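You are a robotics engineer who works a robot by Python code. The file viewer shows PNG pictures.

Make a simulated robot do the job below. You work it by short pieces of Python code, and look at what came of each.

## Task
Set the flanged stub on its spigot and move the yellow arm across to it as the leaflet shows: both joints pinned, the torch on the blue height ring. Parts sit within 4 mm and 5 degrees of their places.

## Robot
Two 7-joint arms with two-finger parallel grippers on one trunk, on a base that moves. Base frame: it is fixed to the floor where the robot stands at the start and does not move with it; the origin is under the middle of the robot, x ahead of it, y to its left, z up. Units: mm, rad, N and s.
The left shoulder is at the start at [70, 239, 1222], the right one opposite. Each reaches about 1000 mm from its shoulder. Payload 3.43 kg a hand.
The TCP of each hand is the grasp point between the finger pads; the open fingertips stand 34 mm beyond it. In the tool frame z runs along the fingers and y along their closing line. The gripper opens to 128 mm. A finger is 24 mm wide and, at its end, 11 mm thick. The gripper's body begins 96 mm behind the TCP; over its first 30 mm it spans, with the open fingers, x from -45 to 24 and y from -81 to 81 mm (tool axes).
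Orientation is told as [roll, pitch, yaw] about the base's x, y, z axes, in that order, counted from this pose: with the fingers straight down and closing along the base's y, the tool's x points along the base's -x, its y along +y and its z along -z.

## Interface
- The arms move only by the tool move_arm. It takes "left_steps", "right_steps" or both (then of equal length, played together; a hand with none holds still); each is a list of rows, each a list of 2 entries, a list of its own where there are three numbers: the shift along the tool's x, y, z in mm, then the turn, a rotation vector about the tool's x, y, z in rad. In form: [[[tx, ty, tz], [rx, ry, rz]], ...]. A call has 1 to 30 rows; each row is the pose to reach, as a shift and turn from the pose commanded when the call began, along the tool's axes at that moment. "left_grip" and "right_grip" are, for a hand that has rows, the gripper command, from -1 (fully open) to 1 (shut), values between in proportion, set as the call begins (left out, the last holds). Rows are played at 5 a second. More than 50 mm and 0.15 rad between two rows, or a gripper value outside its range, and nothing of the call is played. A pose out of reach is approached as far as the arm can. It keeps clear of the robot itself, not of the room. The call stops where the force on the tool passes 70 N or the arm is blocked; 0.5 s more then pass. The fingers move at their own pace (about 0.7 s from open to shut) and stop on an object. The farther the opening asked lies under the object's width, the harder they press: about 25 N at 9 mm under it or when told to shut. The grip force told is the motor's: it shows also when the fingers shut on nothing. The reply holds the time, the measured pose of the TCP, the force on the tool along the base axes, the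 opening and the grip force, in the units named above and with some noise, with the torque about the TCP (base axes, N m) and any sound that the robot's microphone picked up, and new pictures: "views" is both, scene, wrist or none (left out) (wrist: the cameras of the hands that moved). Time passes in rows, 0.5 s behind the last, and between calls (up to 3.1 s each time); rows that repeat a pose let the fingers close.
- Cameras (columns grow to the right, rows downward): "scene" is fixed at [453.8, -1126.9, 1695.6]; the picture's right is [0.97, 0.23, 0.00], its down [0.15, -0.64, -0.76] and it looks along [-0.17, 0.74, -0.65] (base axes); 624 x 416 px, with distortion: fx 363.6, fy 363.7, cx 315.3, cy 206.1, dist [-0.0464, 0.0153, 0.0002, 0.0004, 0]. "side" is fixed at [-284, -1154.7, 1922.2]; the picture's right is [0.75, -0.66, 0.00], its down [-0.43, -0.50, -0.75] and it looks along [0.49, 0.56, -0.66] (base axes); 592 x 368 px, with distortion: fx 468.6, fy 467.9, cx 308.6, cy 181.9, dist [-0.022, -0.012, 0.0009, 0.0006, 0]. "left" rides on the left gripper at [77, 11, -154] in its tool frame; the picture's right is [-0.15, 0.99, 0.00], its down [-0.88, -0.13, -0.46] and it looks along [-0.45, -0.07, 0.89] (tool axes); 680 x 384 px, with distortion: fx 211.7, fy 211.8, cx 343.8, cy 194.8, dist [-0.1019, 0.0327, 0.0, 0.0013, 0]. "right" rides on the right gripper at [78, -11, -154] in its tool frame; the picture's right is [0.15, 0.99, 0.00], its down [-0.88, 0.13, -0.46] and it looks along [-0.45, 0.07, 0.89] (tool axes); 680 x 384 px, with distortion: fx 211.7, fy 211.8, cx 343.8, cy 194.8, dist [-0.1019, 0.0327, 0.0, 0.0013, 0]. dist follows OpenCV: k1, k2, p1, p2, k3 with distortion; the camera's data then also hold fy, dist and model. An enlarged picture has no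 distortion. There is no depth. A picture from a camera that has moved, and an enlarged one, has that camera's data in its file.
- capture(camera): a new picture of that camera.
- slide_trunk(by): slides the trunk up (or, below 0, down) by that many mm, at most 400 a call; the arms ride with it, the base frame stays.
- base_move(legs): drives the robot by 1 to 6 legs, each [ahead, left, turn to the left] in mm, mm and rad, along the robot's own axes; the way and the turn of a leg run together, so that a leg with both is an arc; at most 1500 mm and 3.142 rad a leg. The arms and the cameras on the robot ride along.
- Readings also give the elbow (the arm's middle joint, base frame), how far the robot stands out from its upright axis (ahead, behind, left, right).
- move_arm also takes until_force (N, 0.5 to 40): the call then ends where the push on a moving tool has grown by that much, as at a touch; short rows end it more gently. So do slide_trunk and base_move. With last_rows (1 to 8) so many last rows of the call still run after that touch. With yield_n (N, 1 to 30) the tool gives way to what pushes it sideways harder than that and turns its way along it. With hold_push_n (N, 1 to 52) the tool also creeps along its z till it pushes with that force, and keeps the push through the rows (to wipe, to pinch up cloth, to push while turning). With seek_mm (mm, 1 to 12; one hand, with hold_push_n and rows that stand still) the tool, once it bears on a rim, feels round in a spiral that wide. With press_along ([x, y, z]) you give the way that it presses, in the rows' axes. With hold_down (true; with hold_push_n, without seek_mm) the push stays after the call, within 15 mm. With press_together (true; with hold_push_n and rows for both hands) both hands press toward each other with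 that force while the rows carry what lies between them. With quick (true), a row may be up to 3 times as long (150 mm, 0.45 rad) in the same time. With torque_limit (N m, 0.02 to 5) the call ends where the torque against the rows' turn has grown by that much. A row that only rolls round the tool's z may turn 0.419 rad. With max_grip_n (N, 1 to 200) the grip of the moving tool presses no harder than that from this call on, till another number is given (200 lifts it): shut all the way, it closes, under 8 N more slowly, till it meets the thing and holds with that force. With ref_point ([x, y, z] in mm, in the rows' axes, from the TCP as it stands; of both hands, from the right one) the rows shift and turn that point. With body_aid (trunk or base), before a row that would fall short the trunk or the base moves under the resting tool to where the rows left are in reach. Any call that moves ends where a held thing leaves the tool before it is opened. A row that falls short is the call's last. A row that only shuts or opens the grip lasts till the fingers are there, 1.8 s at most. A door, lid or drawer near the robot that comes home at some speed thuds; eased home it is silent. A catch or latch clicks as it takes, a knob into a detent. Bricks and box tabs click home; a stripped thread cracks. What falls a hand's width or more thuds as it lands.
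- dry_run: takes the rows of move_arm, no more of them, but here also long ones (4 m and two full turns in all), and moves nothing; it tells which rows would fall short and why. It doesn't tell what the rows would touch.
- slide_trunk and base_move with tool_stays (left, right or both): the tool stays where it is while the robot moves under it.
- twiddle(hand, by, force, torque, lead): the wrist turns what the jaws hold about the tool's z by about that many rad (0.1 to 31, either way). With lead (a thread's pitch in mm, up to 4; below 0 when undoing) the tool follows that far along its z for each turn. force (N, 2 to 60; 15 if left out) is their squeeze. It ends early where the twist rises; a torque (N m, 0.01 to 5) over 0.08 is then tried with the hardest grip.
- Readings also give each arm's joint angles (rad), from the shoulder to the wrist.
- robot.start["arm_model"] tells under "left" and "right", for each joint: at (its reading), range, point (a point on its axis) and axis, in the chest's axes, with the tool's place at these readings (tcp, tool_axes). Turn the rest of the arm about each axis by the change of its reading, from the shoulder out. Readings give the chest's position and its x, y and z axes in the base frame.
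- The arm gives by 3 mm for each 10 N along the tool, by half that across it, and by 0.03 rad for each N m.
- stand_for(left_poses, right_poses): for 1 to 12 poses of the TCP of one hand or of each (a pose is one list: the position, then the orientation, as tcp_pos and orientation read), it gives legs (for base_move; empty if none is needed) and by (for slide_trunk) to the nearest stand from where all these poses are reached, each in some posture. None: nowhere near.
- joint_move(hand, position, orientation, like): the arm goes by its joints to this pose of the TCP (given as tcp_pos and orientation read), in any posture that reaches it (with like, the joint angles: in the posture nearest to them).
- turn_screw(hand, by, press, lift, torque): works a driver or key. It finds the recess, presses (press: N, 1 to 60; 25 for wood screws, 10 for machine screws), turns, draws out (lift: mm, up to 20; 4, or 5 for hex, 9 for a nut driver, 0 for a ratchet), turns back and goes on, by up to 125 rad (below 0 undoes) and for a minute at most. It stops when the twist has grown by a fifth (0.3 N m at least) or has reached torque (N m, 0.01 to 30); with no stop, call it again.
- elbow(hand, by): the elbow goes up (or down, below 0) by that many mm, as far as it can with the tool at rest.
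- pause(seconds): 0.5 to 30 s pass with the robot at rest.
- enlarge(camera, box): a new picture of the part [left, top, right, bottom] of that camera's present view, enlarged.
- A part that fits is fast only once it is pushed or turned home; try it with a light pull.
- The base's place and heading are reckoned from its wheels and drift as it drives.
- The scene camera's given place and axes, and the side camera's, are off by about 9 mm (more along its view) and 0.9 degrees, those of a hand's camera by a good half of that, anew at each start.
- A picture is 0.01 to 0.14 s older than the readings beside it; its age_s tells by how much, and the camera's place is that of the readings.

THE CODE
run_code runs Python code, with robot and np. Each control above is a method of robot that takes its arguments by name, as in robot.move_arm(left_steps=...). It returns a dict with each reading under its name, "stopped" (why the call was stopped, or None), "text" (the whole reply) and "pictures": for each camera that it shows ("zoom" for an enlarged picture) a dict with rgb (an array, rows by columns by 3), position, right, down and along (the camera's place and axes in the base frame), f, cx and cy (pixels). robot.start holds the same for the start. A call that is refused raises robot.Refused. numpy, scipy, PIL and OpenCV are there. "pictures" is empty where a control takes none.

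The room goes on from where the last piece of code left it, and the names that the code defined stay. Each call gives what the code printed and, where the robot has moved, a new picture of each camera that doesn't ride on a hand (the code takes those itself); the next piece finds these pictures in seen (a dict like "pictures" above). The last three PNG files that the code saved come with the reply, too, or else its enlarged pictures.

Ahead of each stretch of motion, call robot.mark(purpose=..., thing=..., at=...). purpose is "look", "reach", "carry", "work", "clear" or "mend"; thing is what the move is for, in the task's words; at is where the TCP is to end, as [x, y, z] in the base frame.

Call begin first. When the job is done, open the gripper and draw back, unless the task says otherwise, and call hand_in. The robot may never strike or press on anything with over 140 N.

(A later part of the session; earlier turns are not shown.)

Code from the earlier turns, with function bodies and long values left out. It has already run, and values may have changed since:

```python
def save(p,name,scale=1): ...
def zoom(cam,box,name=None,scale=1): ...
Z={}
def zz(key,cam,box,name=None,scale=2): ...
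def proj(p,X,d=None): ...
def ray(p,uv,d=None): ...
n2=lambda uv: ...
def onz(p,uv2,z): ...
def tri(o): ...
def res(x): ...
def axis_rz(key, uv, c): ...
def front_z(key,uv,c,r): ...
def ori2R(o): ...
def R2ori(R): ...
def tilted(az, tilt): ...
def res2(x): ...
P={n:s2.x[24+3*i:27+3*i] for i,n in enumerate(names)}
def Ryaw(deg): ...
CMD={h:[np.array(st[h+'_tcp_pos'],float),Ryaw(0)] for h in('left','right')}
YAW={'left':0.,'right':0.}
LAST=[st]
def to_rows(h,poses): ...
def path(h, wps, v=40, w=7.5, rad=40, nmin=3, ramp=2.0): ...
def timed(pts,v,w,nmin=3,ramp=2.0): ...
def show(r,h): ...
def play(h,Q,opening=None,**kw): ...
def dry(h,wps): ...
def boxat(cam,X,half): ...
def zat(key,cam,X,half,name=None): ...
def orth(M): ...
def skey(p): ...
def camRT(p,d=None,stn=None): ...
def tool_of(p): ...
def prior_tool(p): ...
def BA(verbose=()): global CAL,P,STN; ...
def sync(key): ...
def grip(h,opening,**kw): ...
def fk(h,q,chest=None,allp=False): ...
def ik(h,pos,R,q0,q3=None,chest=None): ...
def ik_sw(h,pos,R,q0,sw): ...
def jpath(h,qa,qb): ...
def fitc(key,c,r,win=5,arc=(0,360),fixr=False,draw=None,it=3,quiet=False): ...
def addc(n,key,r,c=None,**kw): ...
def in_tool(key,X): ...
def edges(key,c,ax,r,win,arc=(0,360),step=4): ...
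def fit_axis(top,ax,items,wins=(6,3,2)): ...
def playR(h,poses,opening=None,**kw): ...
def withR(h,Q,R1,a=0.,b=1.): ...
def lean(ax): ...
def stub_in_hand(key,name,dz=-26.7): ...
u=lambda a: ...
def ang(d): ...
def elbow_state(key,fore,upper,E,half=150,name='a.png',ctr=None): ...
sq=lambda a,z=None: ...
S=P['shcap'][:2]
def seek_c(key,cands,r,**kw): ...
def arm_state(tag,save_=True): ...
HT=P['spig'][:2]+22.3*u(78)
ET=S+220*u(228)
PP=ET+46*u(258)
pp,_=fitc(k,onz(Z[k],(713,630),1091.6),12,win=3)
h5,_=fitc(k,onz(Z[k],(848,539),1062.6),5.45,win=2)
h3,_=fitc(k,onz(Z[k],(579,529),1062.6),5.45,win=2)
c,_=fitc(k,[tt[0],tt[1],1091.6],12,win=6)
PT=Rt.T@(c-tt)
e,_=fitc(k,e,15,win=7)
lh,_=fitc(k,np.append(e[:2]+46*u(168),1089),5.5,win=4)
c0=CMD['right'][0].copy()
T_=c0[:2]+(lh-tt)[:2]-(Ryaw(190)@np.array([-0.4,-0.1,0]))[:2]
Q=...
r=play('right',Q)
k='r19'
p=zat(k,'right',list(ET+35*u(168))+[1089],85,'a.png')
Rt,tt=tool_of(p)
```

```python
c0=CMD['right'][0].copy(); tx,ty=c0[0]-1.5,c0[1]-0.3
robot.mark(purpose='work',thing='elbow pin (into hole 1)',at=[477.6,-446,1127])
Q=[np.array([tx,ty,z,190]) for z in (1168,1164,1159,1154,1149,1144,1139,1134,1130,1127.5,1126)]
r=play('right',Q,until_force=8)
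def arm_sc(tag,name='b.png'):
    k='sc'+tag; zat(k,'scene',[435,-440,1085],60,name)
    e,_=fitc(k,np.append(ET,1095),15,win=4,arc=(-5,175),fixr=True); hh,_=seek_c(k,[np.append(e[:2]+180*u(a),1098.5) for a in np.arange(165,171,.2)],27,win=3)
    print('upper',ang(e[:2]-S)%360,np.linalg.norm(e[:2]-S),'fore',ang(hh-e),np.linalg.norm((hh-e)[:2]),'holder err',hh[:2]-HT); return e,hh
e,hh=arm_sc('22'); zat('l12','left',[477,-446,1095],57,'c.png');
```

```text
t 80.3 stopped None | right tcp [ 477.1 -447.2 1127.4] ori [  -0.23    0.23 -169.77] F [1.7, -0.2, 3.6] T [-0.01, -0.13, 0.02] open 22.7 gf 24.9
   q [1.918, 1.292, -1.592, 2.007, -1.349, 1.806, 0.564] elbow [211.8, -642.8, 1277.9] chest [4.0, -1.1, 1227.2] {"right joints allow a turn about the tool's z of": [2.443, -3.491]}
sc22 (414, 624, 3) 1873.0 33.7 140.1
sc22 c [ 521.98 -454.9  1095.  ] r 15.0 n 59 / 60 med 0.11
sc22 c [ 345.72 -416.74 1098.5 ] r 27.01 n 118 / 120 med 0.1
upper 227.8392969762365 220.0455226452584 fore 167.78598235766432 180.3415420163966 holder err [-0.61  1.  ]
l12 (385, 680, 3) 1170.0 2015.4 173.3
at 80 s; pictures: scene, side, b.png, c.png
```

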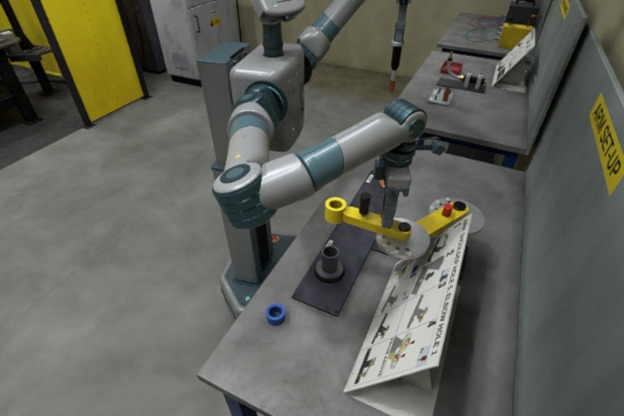

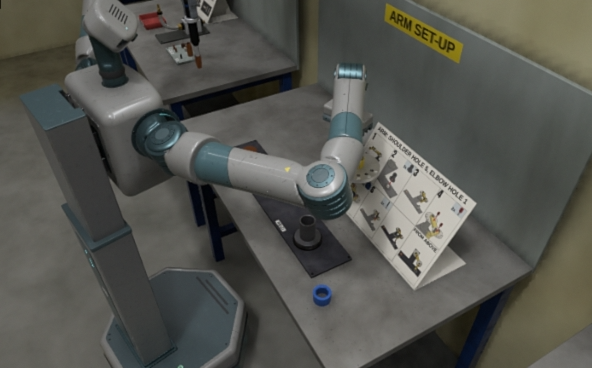

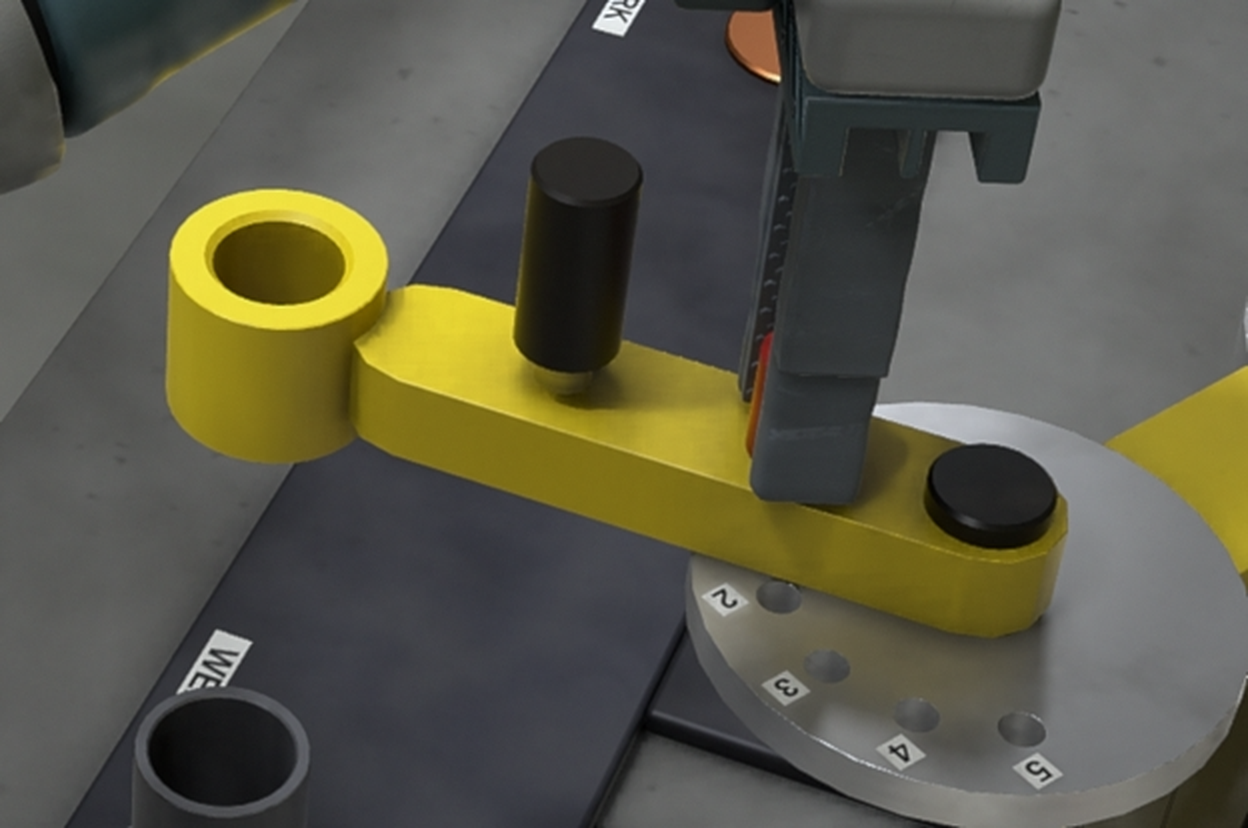

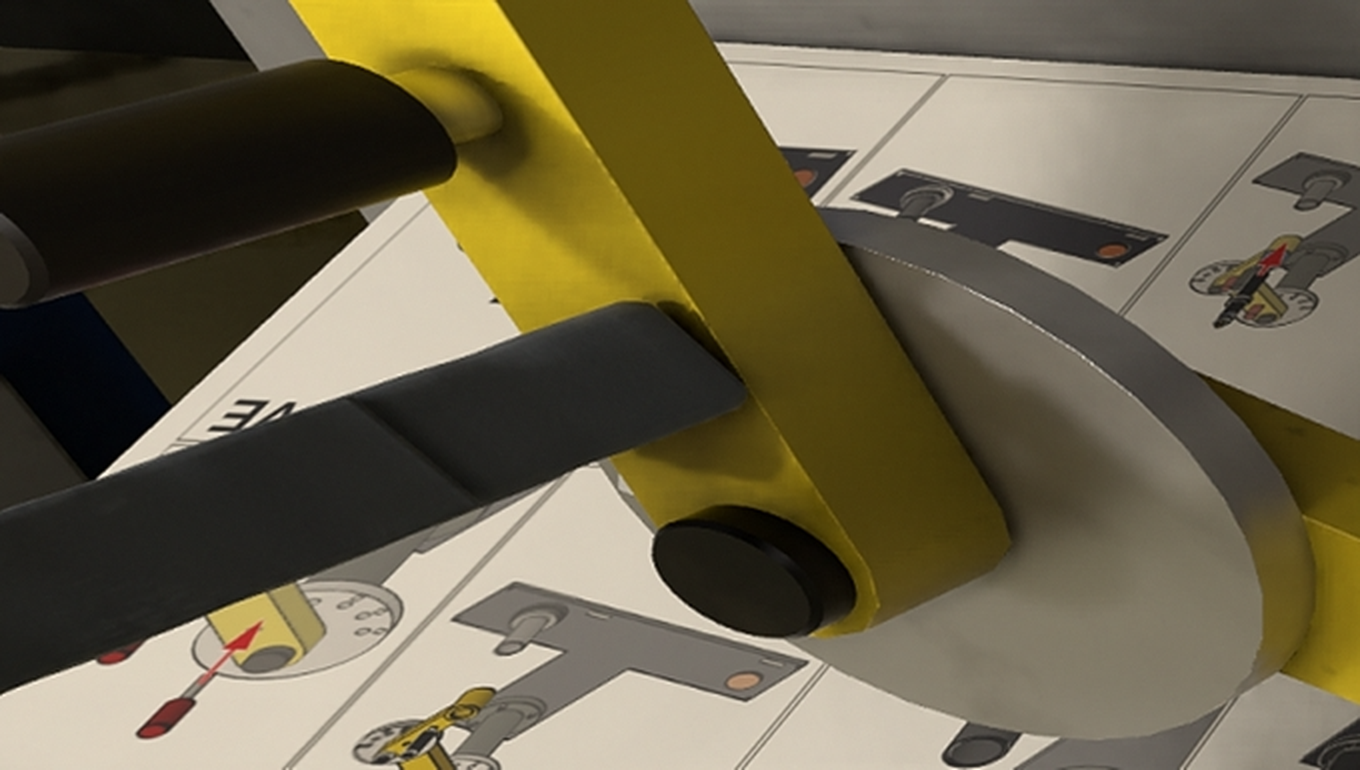

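```python
c0=CMD['right'][0].copy(); RG=P['ring']
opts={
'A':[[c0[0],c0[1],1175,190],[420,-560,1150,185],[330,-600,1000,178],[RG[0],RG[1],960,170],[RG[0],RG[1],930,170]],
'B':[[c0[0],c0[1],1175,190],[410,-570,1150,185],[RG[0],RG[1],980,170],[RG[0],RG[1],930,170]],
'C':[[c0[0],c0[1],1175,190],[420,-570,1150,185],[370,-600,960,178],[RG[0],RG[1],930,170]]}
back=[[RG[0],RG[1],888,170],[RG[0],RG[1],960,170],[280,-540,1160,170],[346,-417,1165,170],[346,-417,1138,170],[346,-417,1190,170],[346,-620,1200,170]]
for n,w in opts.items():
    print(n); dry('right',w+back)
```

```text
A
right hand would fall short: row 12 (row 12: joint 1, 6 at its end (1 is at the shoulder); short by 129.0 mm and 0.0 rad; another posture of the arm reaches the last pose; with body_aid the robot looks for a place from which the rows are in reach)
B
right hand would fall short: row 11 (row 11: joint 1, 6 at its end (1 is at the shoulder); short by 129.0 mm and 0.0 rad; another posture of the arm reaches the last pose; with body_aid the robot looks for a place from which the rows are in reach)
C
right hand would fall short: row 11 (row 11: joint 1, 6 at its end (1 is at the shoulder); short by 130.0 mm and 0.0 rad; another posture of the arm reaches the last pose; with body_aid the robot looks for a place from which the rows are in reach)
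at 80 s; pictures: scene, side
```

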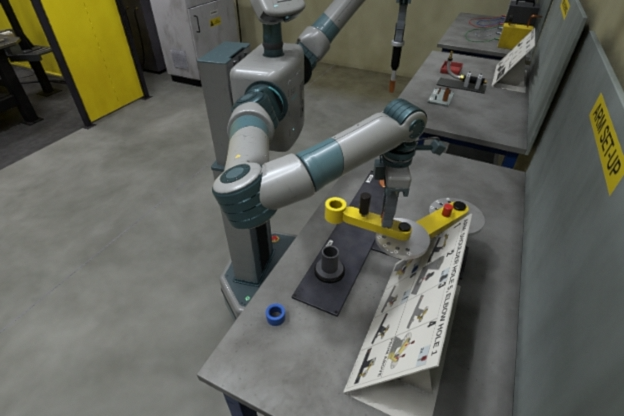

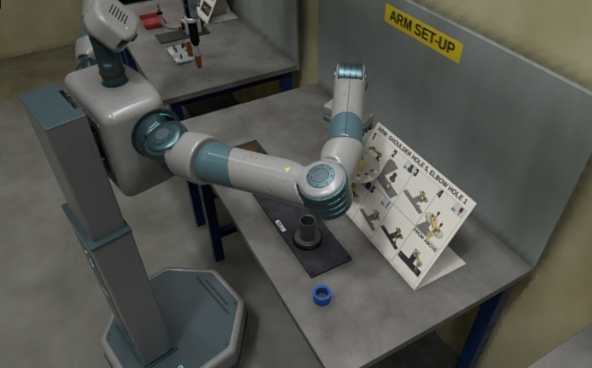

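```python
Q=path('right',[[c0[0],c0[1],1182,190],[410,-570,1150,185],[RG[0],RG[1],980,170],[RG[0],RG[1],930,170]],v=30,rad=[22,60,35])
rr=robot.dry_run(right_steps=to_rows('right',[(q[:3],Ryaw(q[3])) for q in Q])); print(rr['text'],len(Q)); assert 'every row' in rr['text']
robot.mark(purpose='clear',thing='elbow pin',at=[float(a) for a in c0])
r=grip('right',46)
robot.mark(purpose='reach',thing='blue height ring',at=[float(RG[0]),float(RG[1]),887])
r=play('right',Q,opening=74)
k='r20'; p=zat(k,'right',RG,85,'a.png'); Rt,tt=tool_of(p); print(tt,np.degrees(R2ori(Rt)))
rg,_=seek_c(k,[RG+np.array([a,b,0]) for a in np.arange(-3,3.1,.5) for b in np.arange(-3,3.1,.5)],25,win=3); print(rg-tt)
e,hh=arm_sc('23')
```

```text
every row is in reach 18
t 81.8 stopped None | right tcp [ 477.3 -446.8 1127.2] ori [  -0.34   -0.11 -169.88] F [0.2, -0.4, -0.9] T [-0.01, -0.01, -0.02] open 45.6 gf 0.0
   q [1.918, 1.288, -1.592, 2.005, -1.346, 1.808, 0.564] elbow [214.0, -642.1, 1277.8] chest [4.0, -1.2, 1227.1] {'left_mean force': [0.05, -0.09, -5.38], 'right_mean force': [0.36, 0.02, 0.24], "right joints allow a turn about the tool's z of": [2.443, -3.491]}
t 85.8 stopped None | right tcp [ 235.4 -618.1  929.1] ori [ -0.34  -0.34 170.23] F [0.0, 0.2, -0.1] T [0.02, 0.01, 0.01] open 73.7 gf 0.1
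   q [1.789, 2.077, -1.868, 2.183, -1.712, 1.546, 0.297] elbow [-103.4, -628.8, 1181.5] chest [3.0, -0.8, 1228.2] {"right joints allow a turn about the tool's z of": [2.618, -3.316]}
r20 (385, 680, 3) 824.1 323.4 288.1
[ 235.69 -619.94  928.42] [ -0.35  -0.06 170.05]
r20 c [ 235.93 -620.34  878.59] r 24.73 n 107 / 120 med 0.08
[  0.24  -0.4  -49.83]
sc23 (414, 624, 3) 1873.0 33.7 140.1
sc23 c [ 521.8  -454.83 1095.  ] r 15.0 n 60 / 60 med 0.09
sc23 c [ 345.54 -416.3  1098.5 ] r 27.04 n 118 / 120 med 0.12
upper 227.79280431735938 220.11324746884773 fore 167.66946182185828 180.42298852681137 holder err [-0.79  1.44]
at 86 s; pictures: scene, side, a.png, b.png
```

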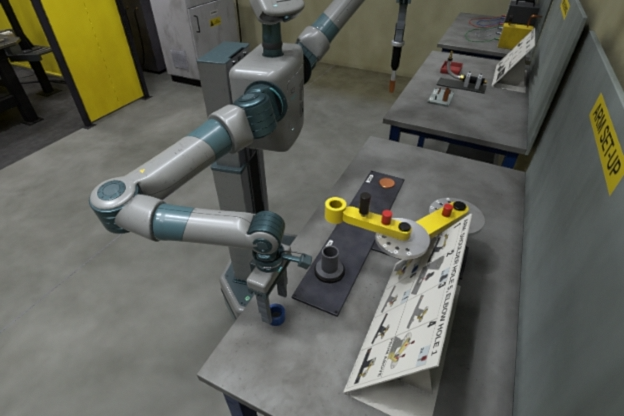

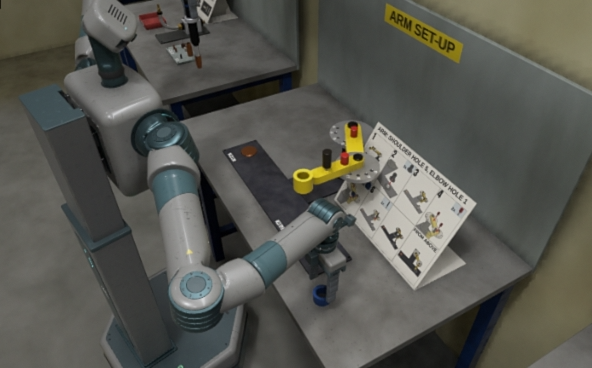

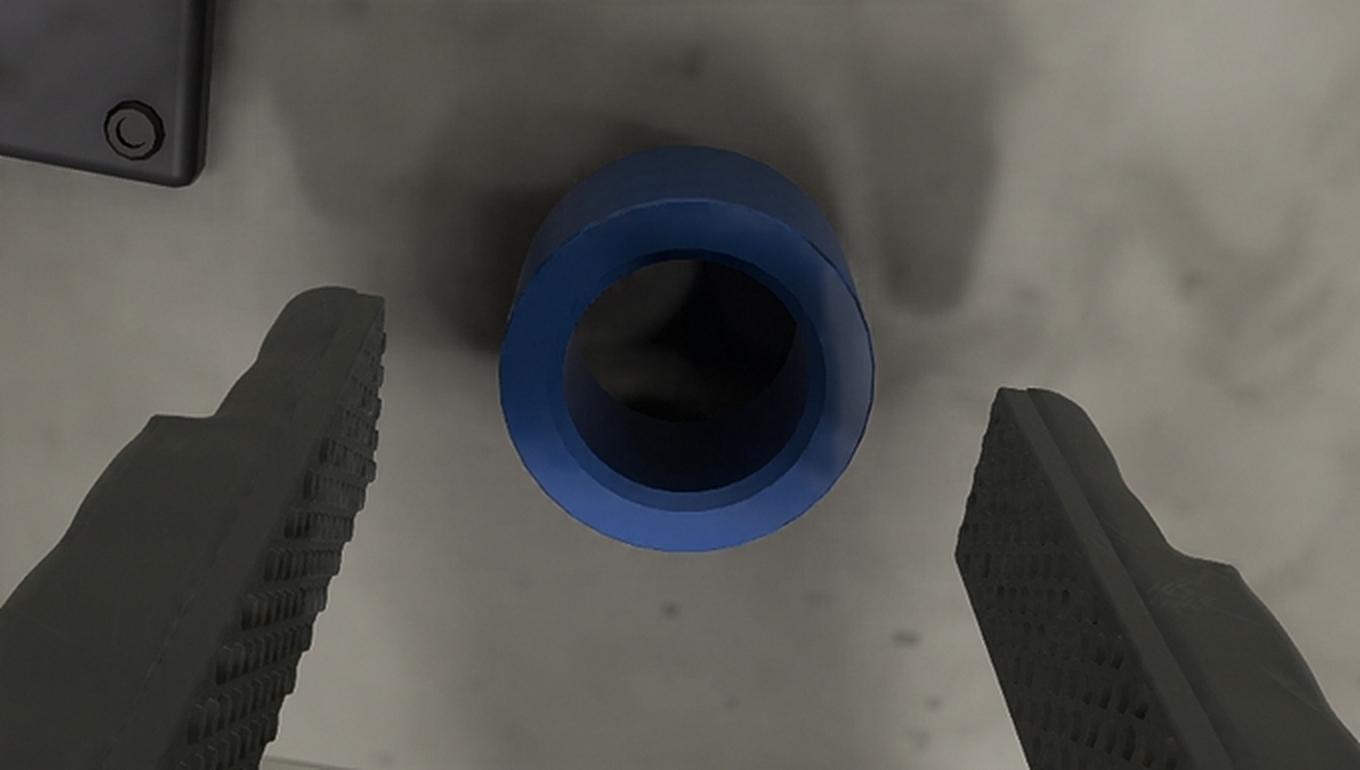

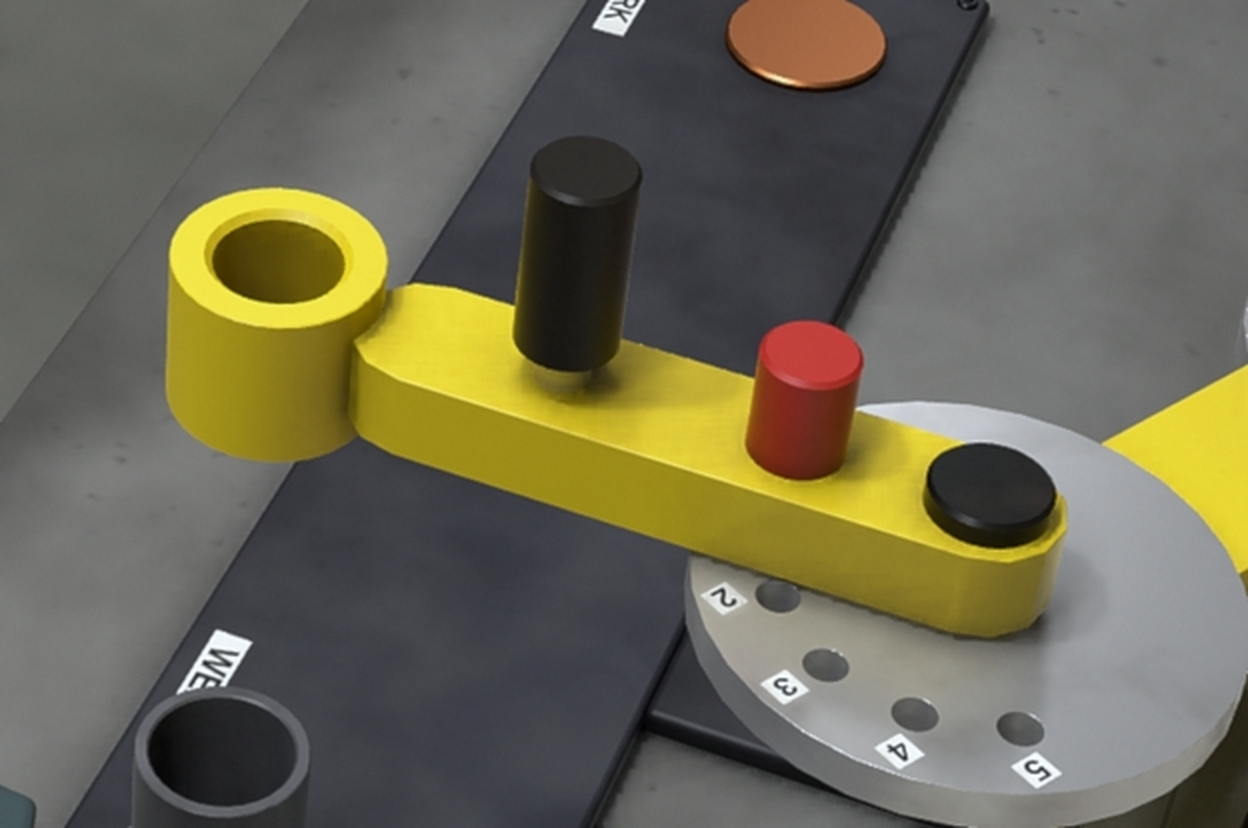

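```python
c0=CMD['right'][0].copy(); tx,ty=c0[:2]+(rg-tt)[:2]
r=play('right',path('right',[[tx,ty,888.5,170]],v=16))
assert not r['stopped'] and np.linalg.norm(r['right_contact_force'])<4
r=grip('right',0)
def ring_in_hand(k,name,dz):
    p=zz(k,'right',[254,115,434,217],name); p['read']=LAST[0]; Rt,tt=tool_of(p)
    c,_=seek_c(k,[tt+Rt@np.array([a,0,dz]) for a in np.arange(-6,6.1,.3)],24.9,win=2.5); print('ring in tool',Rt.T@(c-tt),tt); return Rt.T@(c-tt)
a=ring_in_hand('r21','a.png',8.5)
robot.mark(purpose='carry',thing='blue height ring',at=[346,-417,1137])
r=play('right',path('right',[[tx,ty,914,170]],v=12))
b=ring_in_hand('r22','b.png',8.5)
```

```text
t 87.1 stopped None | right tcp [ 236.9 -618.6  887. ] ori [ -0.34  -0.23 170.23] F [-0.9, -0.4, 0.5] T [0.0, 0.0, 0.03] open 73.7 gf 0.0
   q [1.787, 2.061, -1.991, 2.159, -1.78, 1.436, 0.304] elbow [-98.6, -630.4, 1178.7] chest [2.1, -0.6, 1226.7] {"right joints allow a turn about the tool's z of": [2.793, -3.316]}
t 88.1 stopped None | right tcp [ 236.8 -618.9  886.9] ori [ -0.23  -0.34 170.23] F [0.6, -0.9, 1.1] T [-0.02, 0.0, 0.02] open 47.4 gf 25.3
   q [1.785, 2.061, -1.991, 2.157, -1.78, 1.436, 0.304] elbow [-96.7, -629.4, 1176.4] chest [2.2, -0.5, 1226.7] {'left_mean force': [-0.11, 0.04, -5.37], 'right_mean force': [0.15, -0.04, 0.17], "right joints allow a turn about the tool's z of": [2.793, -3.316]}
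r21 (385, 680, 3) 775.2 339.9 301.7
r21 c [ 235.57 -619.11  878.07] r 24.55 n 111 / 120 med 0.08
ring in tool [-1.57 -0.24  8.5 ] [ 237.08 -619.65  886.57]
t 89.4 stopped None | right tcp [ 237.  -618.7  912.6] ori [ -0.34  -0.34 170.23] F [0.6, -0.2, -0.7] T [-0.01, 0.0, -0.01] open 47.4 gf 25.2
   q [1.772, 2.066, -1.911, 2.175, -1.737, 1.492, 0.302] elbow [-99.5, -630.2, 1180.3] chest [2.1, -0.6, 1226.7] {"right joints allow a turn about the tool's z of": [2.793, -3.316]}
r22 (385, 680, 3) 775.2 339.9 301.7
r22 c [ 236.39 -619.31  902.83] r 24.56 n 109 / 120 med 0.08
ring in tool [-1.56 -0.26  8.5 ] [ 237.89 -619.89  911.33]
at 89 s; pictures: scene, side, a.png, b.png
```

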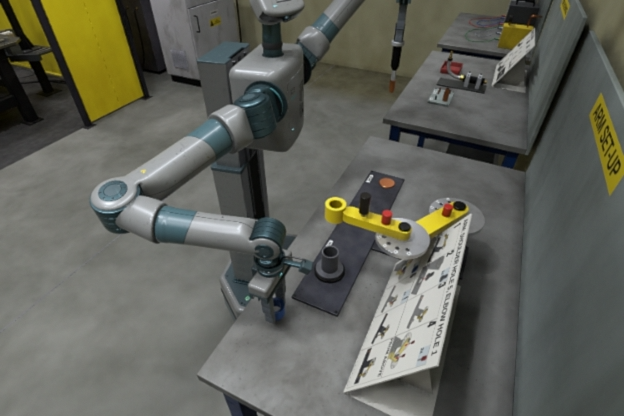

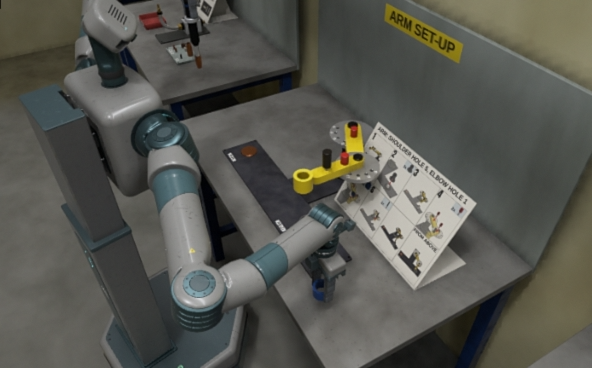

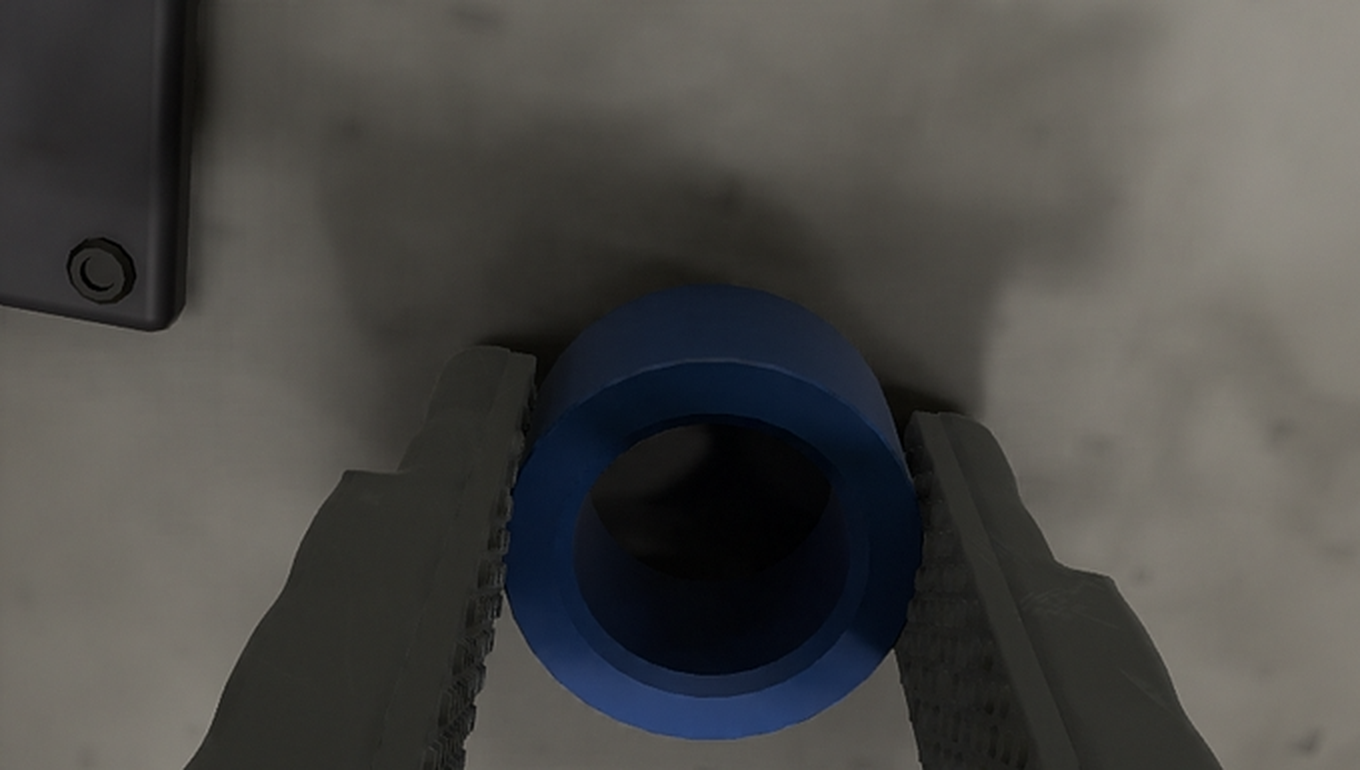

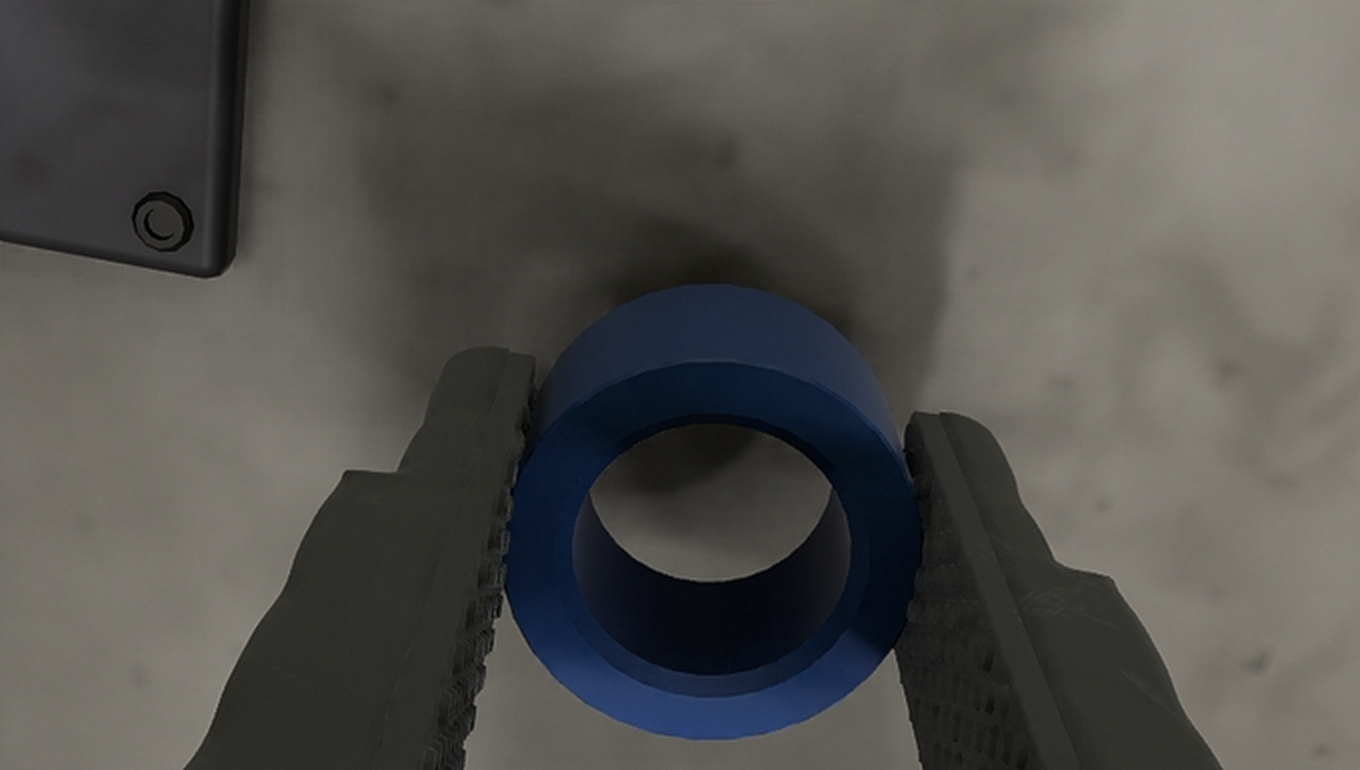

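```python
T_=hh[:2]-(Ryaw(170)@np.array([-1.2,-0.2,0]))[:2]-np.array([1.2,0.8])
Q=path('right',[[tx,ty,960,170],[280,-540,1165,170],[T_[0],T_[1],1165,170],[T_[0],T_[1],1147,170]],v=24,rad=[40,55,18],ramp=3)
rr=robot.dry_run(right_steps=to_rows('right',[(q[:3],Ryaw(q[3])) for q in Q])); print(rr['text'],len(Q)); assert 'every row' in rr['text']
robot.mark(purpose='carry',thing='blue height ring',at=[347,-416.5,1136.5])
r=play('right',Q)
b=ring_in_hand('r23','a.png',8.5)
zat('sc24','scene',[360,-420,1105],52,'b.png'); zat('l13','left',[346,-417,1105],57,'c.png');
```

```text
every row is in reach 20
t 93.9 stopped None | right tcp [ 346. -416. 1147.] ori [ -0.23  -0.23 170.11] F [0.2, 0.7, -0.6] T [0.02, 0.03, 0.01] open 47.4 gf 24.7
   q [1.55, 1.435, -0.981, 2.361, -1.147, 1.958, 1.183] elbow [153.9, -662.2, 1243.2] chest [4.1, -1.2, 1227.7] {"right joints allow a turn about the tool's z of": [1.745, -4.189]}
r23 (385, 680, 3) 775.2 339.9 301.7
r23 c [ 345.55 -416.57 1138.  ] r 24.63 n 88 / 120 med 0.09
ring in tool [-1.14 -0.28  8.5 ] [ 346.61 -417.08 1146.5 ]
sc24 (414, 624, 3) 2176.9 157.4 222.7
l13 (385, 680, 3) 1147.3 1982.3 518.1
at 94 s; pictures: scene, side, a.png, b.png, c.png
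```

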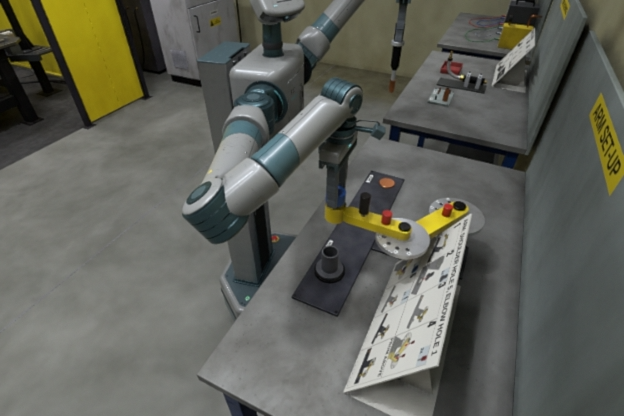

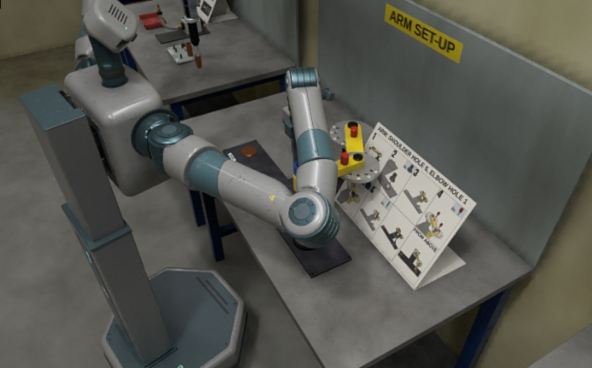

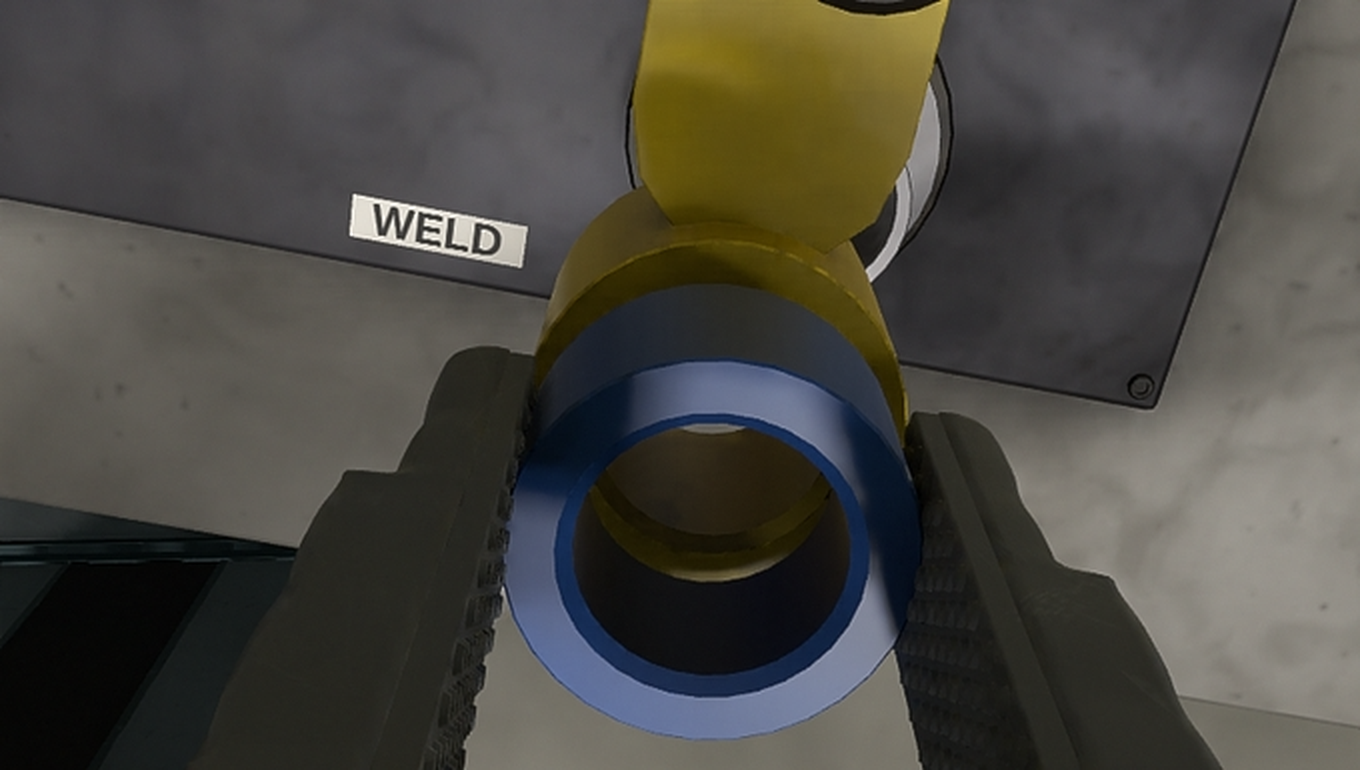

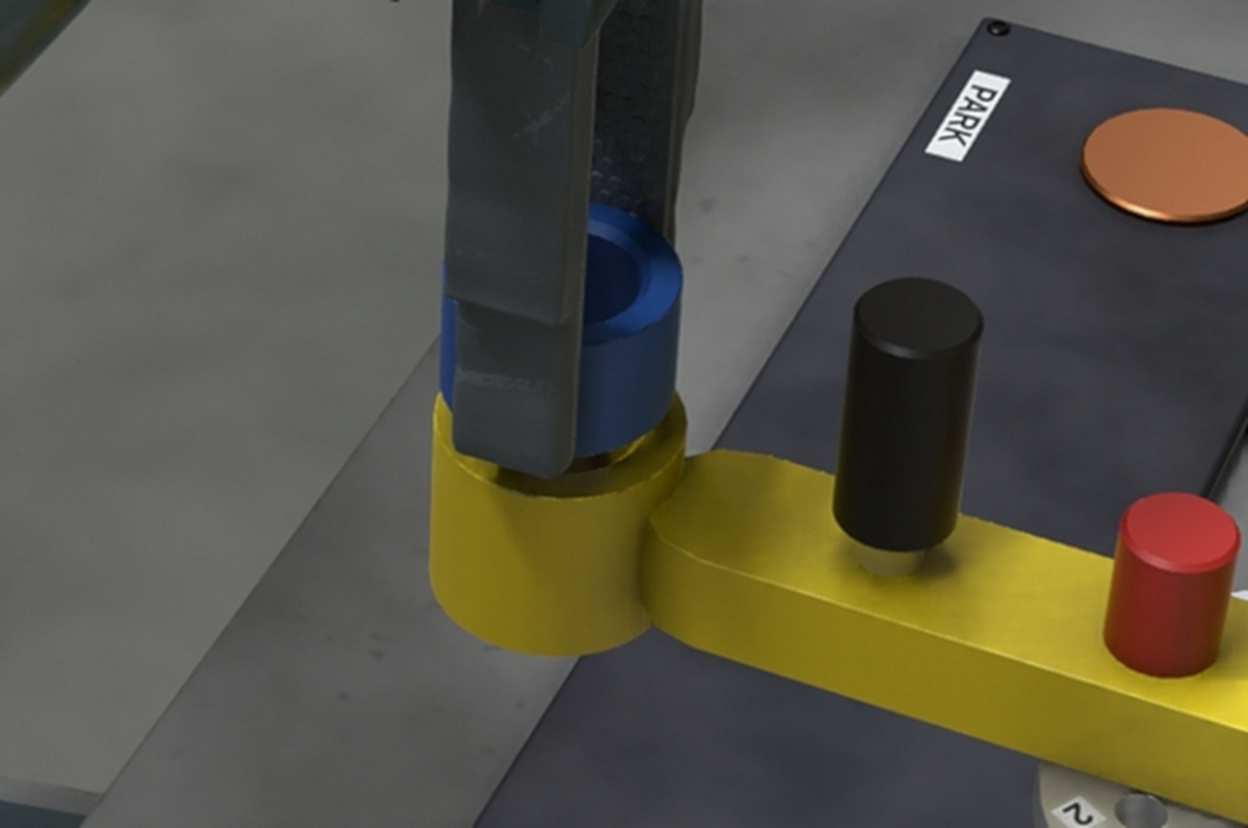

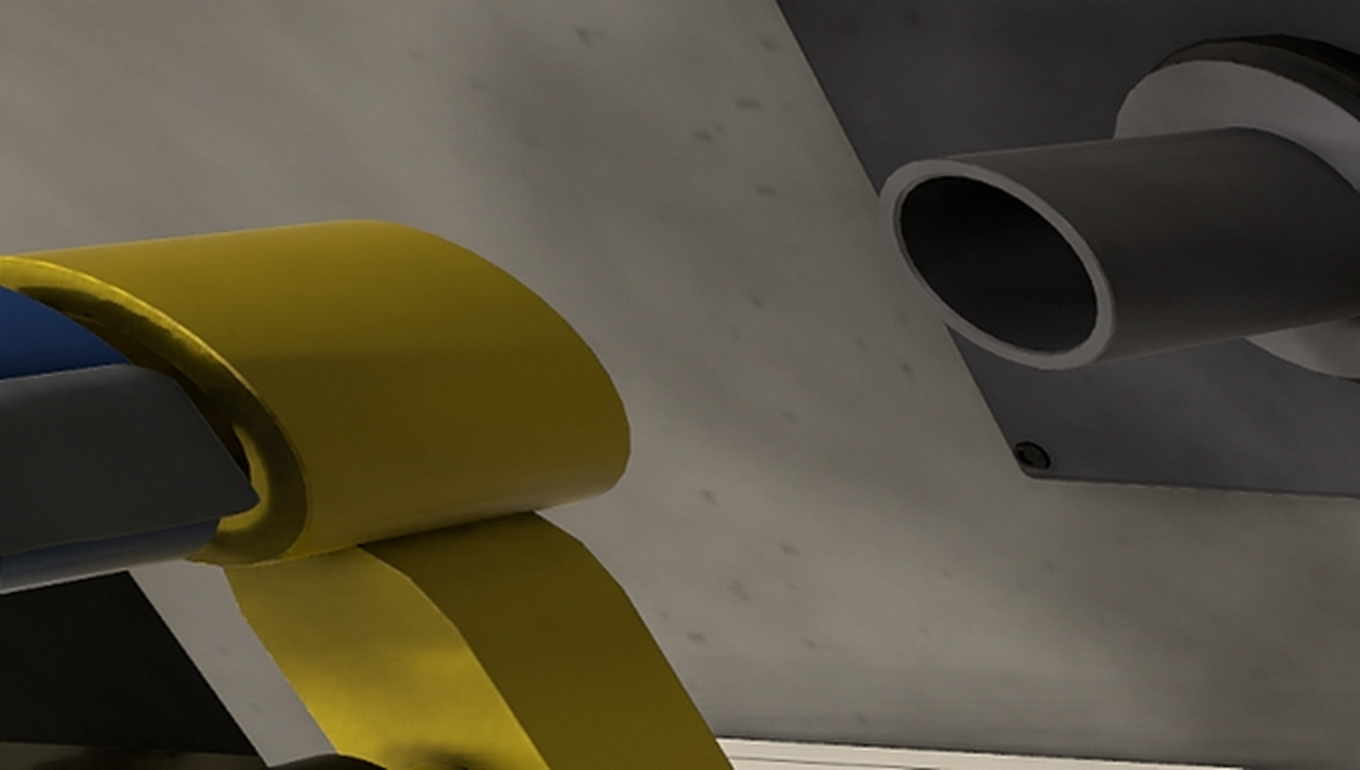

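```python
c0=CMD['right'][0].copy()
r=play('right',[np.array([c0[0]+0.5,c0[1],z,170]) for z in (1145,1141,1138.5,1136.5,1135.3)],until_force=5)
zat('sc25','scene',[360,-420,1105],52,'b.png')
for yw in (0,-20,-40):
    o=[0,0,float(np.radians(yw))]; print(yw,robot.stand_for(left_poses=[[346,-417,1385]+o,[346,-417,1179]+o])['text'].replace('\n',' '))
zz('sc_base','scene',[190,215,340,415],'a.png'); zz('sd_base','side',[90,200,350,368],'c.png');
```

```text
t 95.4 stopped stopped in row 5 (right hand): the force on the tool changed by as much as was asked; the commanded pose now lies on the row's line, as far along as the tool got | right tcp [ 347.9 -417.5 1137.5] ori [ -0.23  -0.23 170.11] F [-0.1, -0.1, 0.6] T [0.02, 0.02, 0.0] open 47.4 gf 25.3
   q [1.529, 1.443, -0.988, 2.37, -1.168, 1.939, 1.175] elbow [151.0, -662.4, 1240.2] chest [4.2, -1.1, 1227.6] {"right joints allow a turn about the tool's z of": [1.745, -4.189], 'stopped in row 5 (right hand)': "the force on the tool changed by as much as was asked; the commanded pose now lies on the row's line, as far along as the tool got"}
sc25 (414, 624, 3) 2176.9 157.4 222.7
0 legs: [[0.0, -150.0, 0.0]] by: 200.0
-20 legs: [[0.0, -150.0, 0.0]] by: 200.0
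-40 legs: [[0.0, -150.0, 0.0]] by: 200.0
sc_base (414, 624, 3) 738.3 416.2 -18.2
sd_base (373, 592, 3) 1028.8 493.0 -39.9
at 95 s; pictures: scene, side, b.png, a.png, c.png
```

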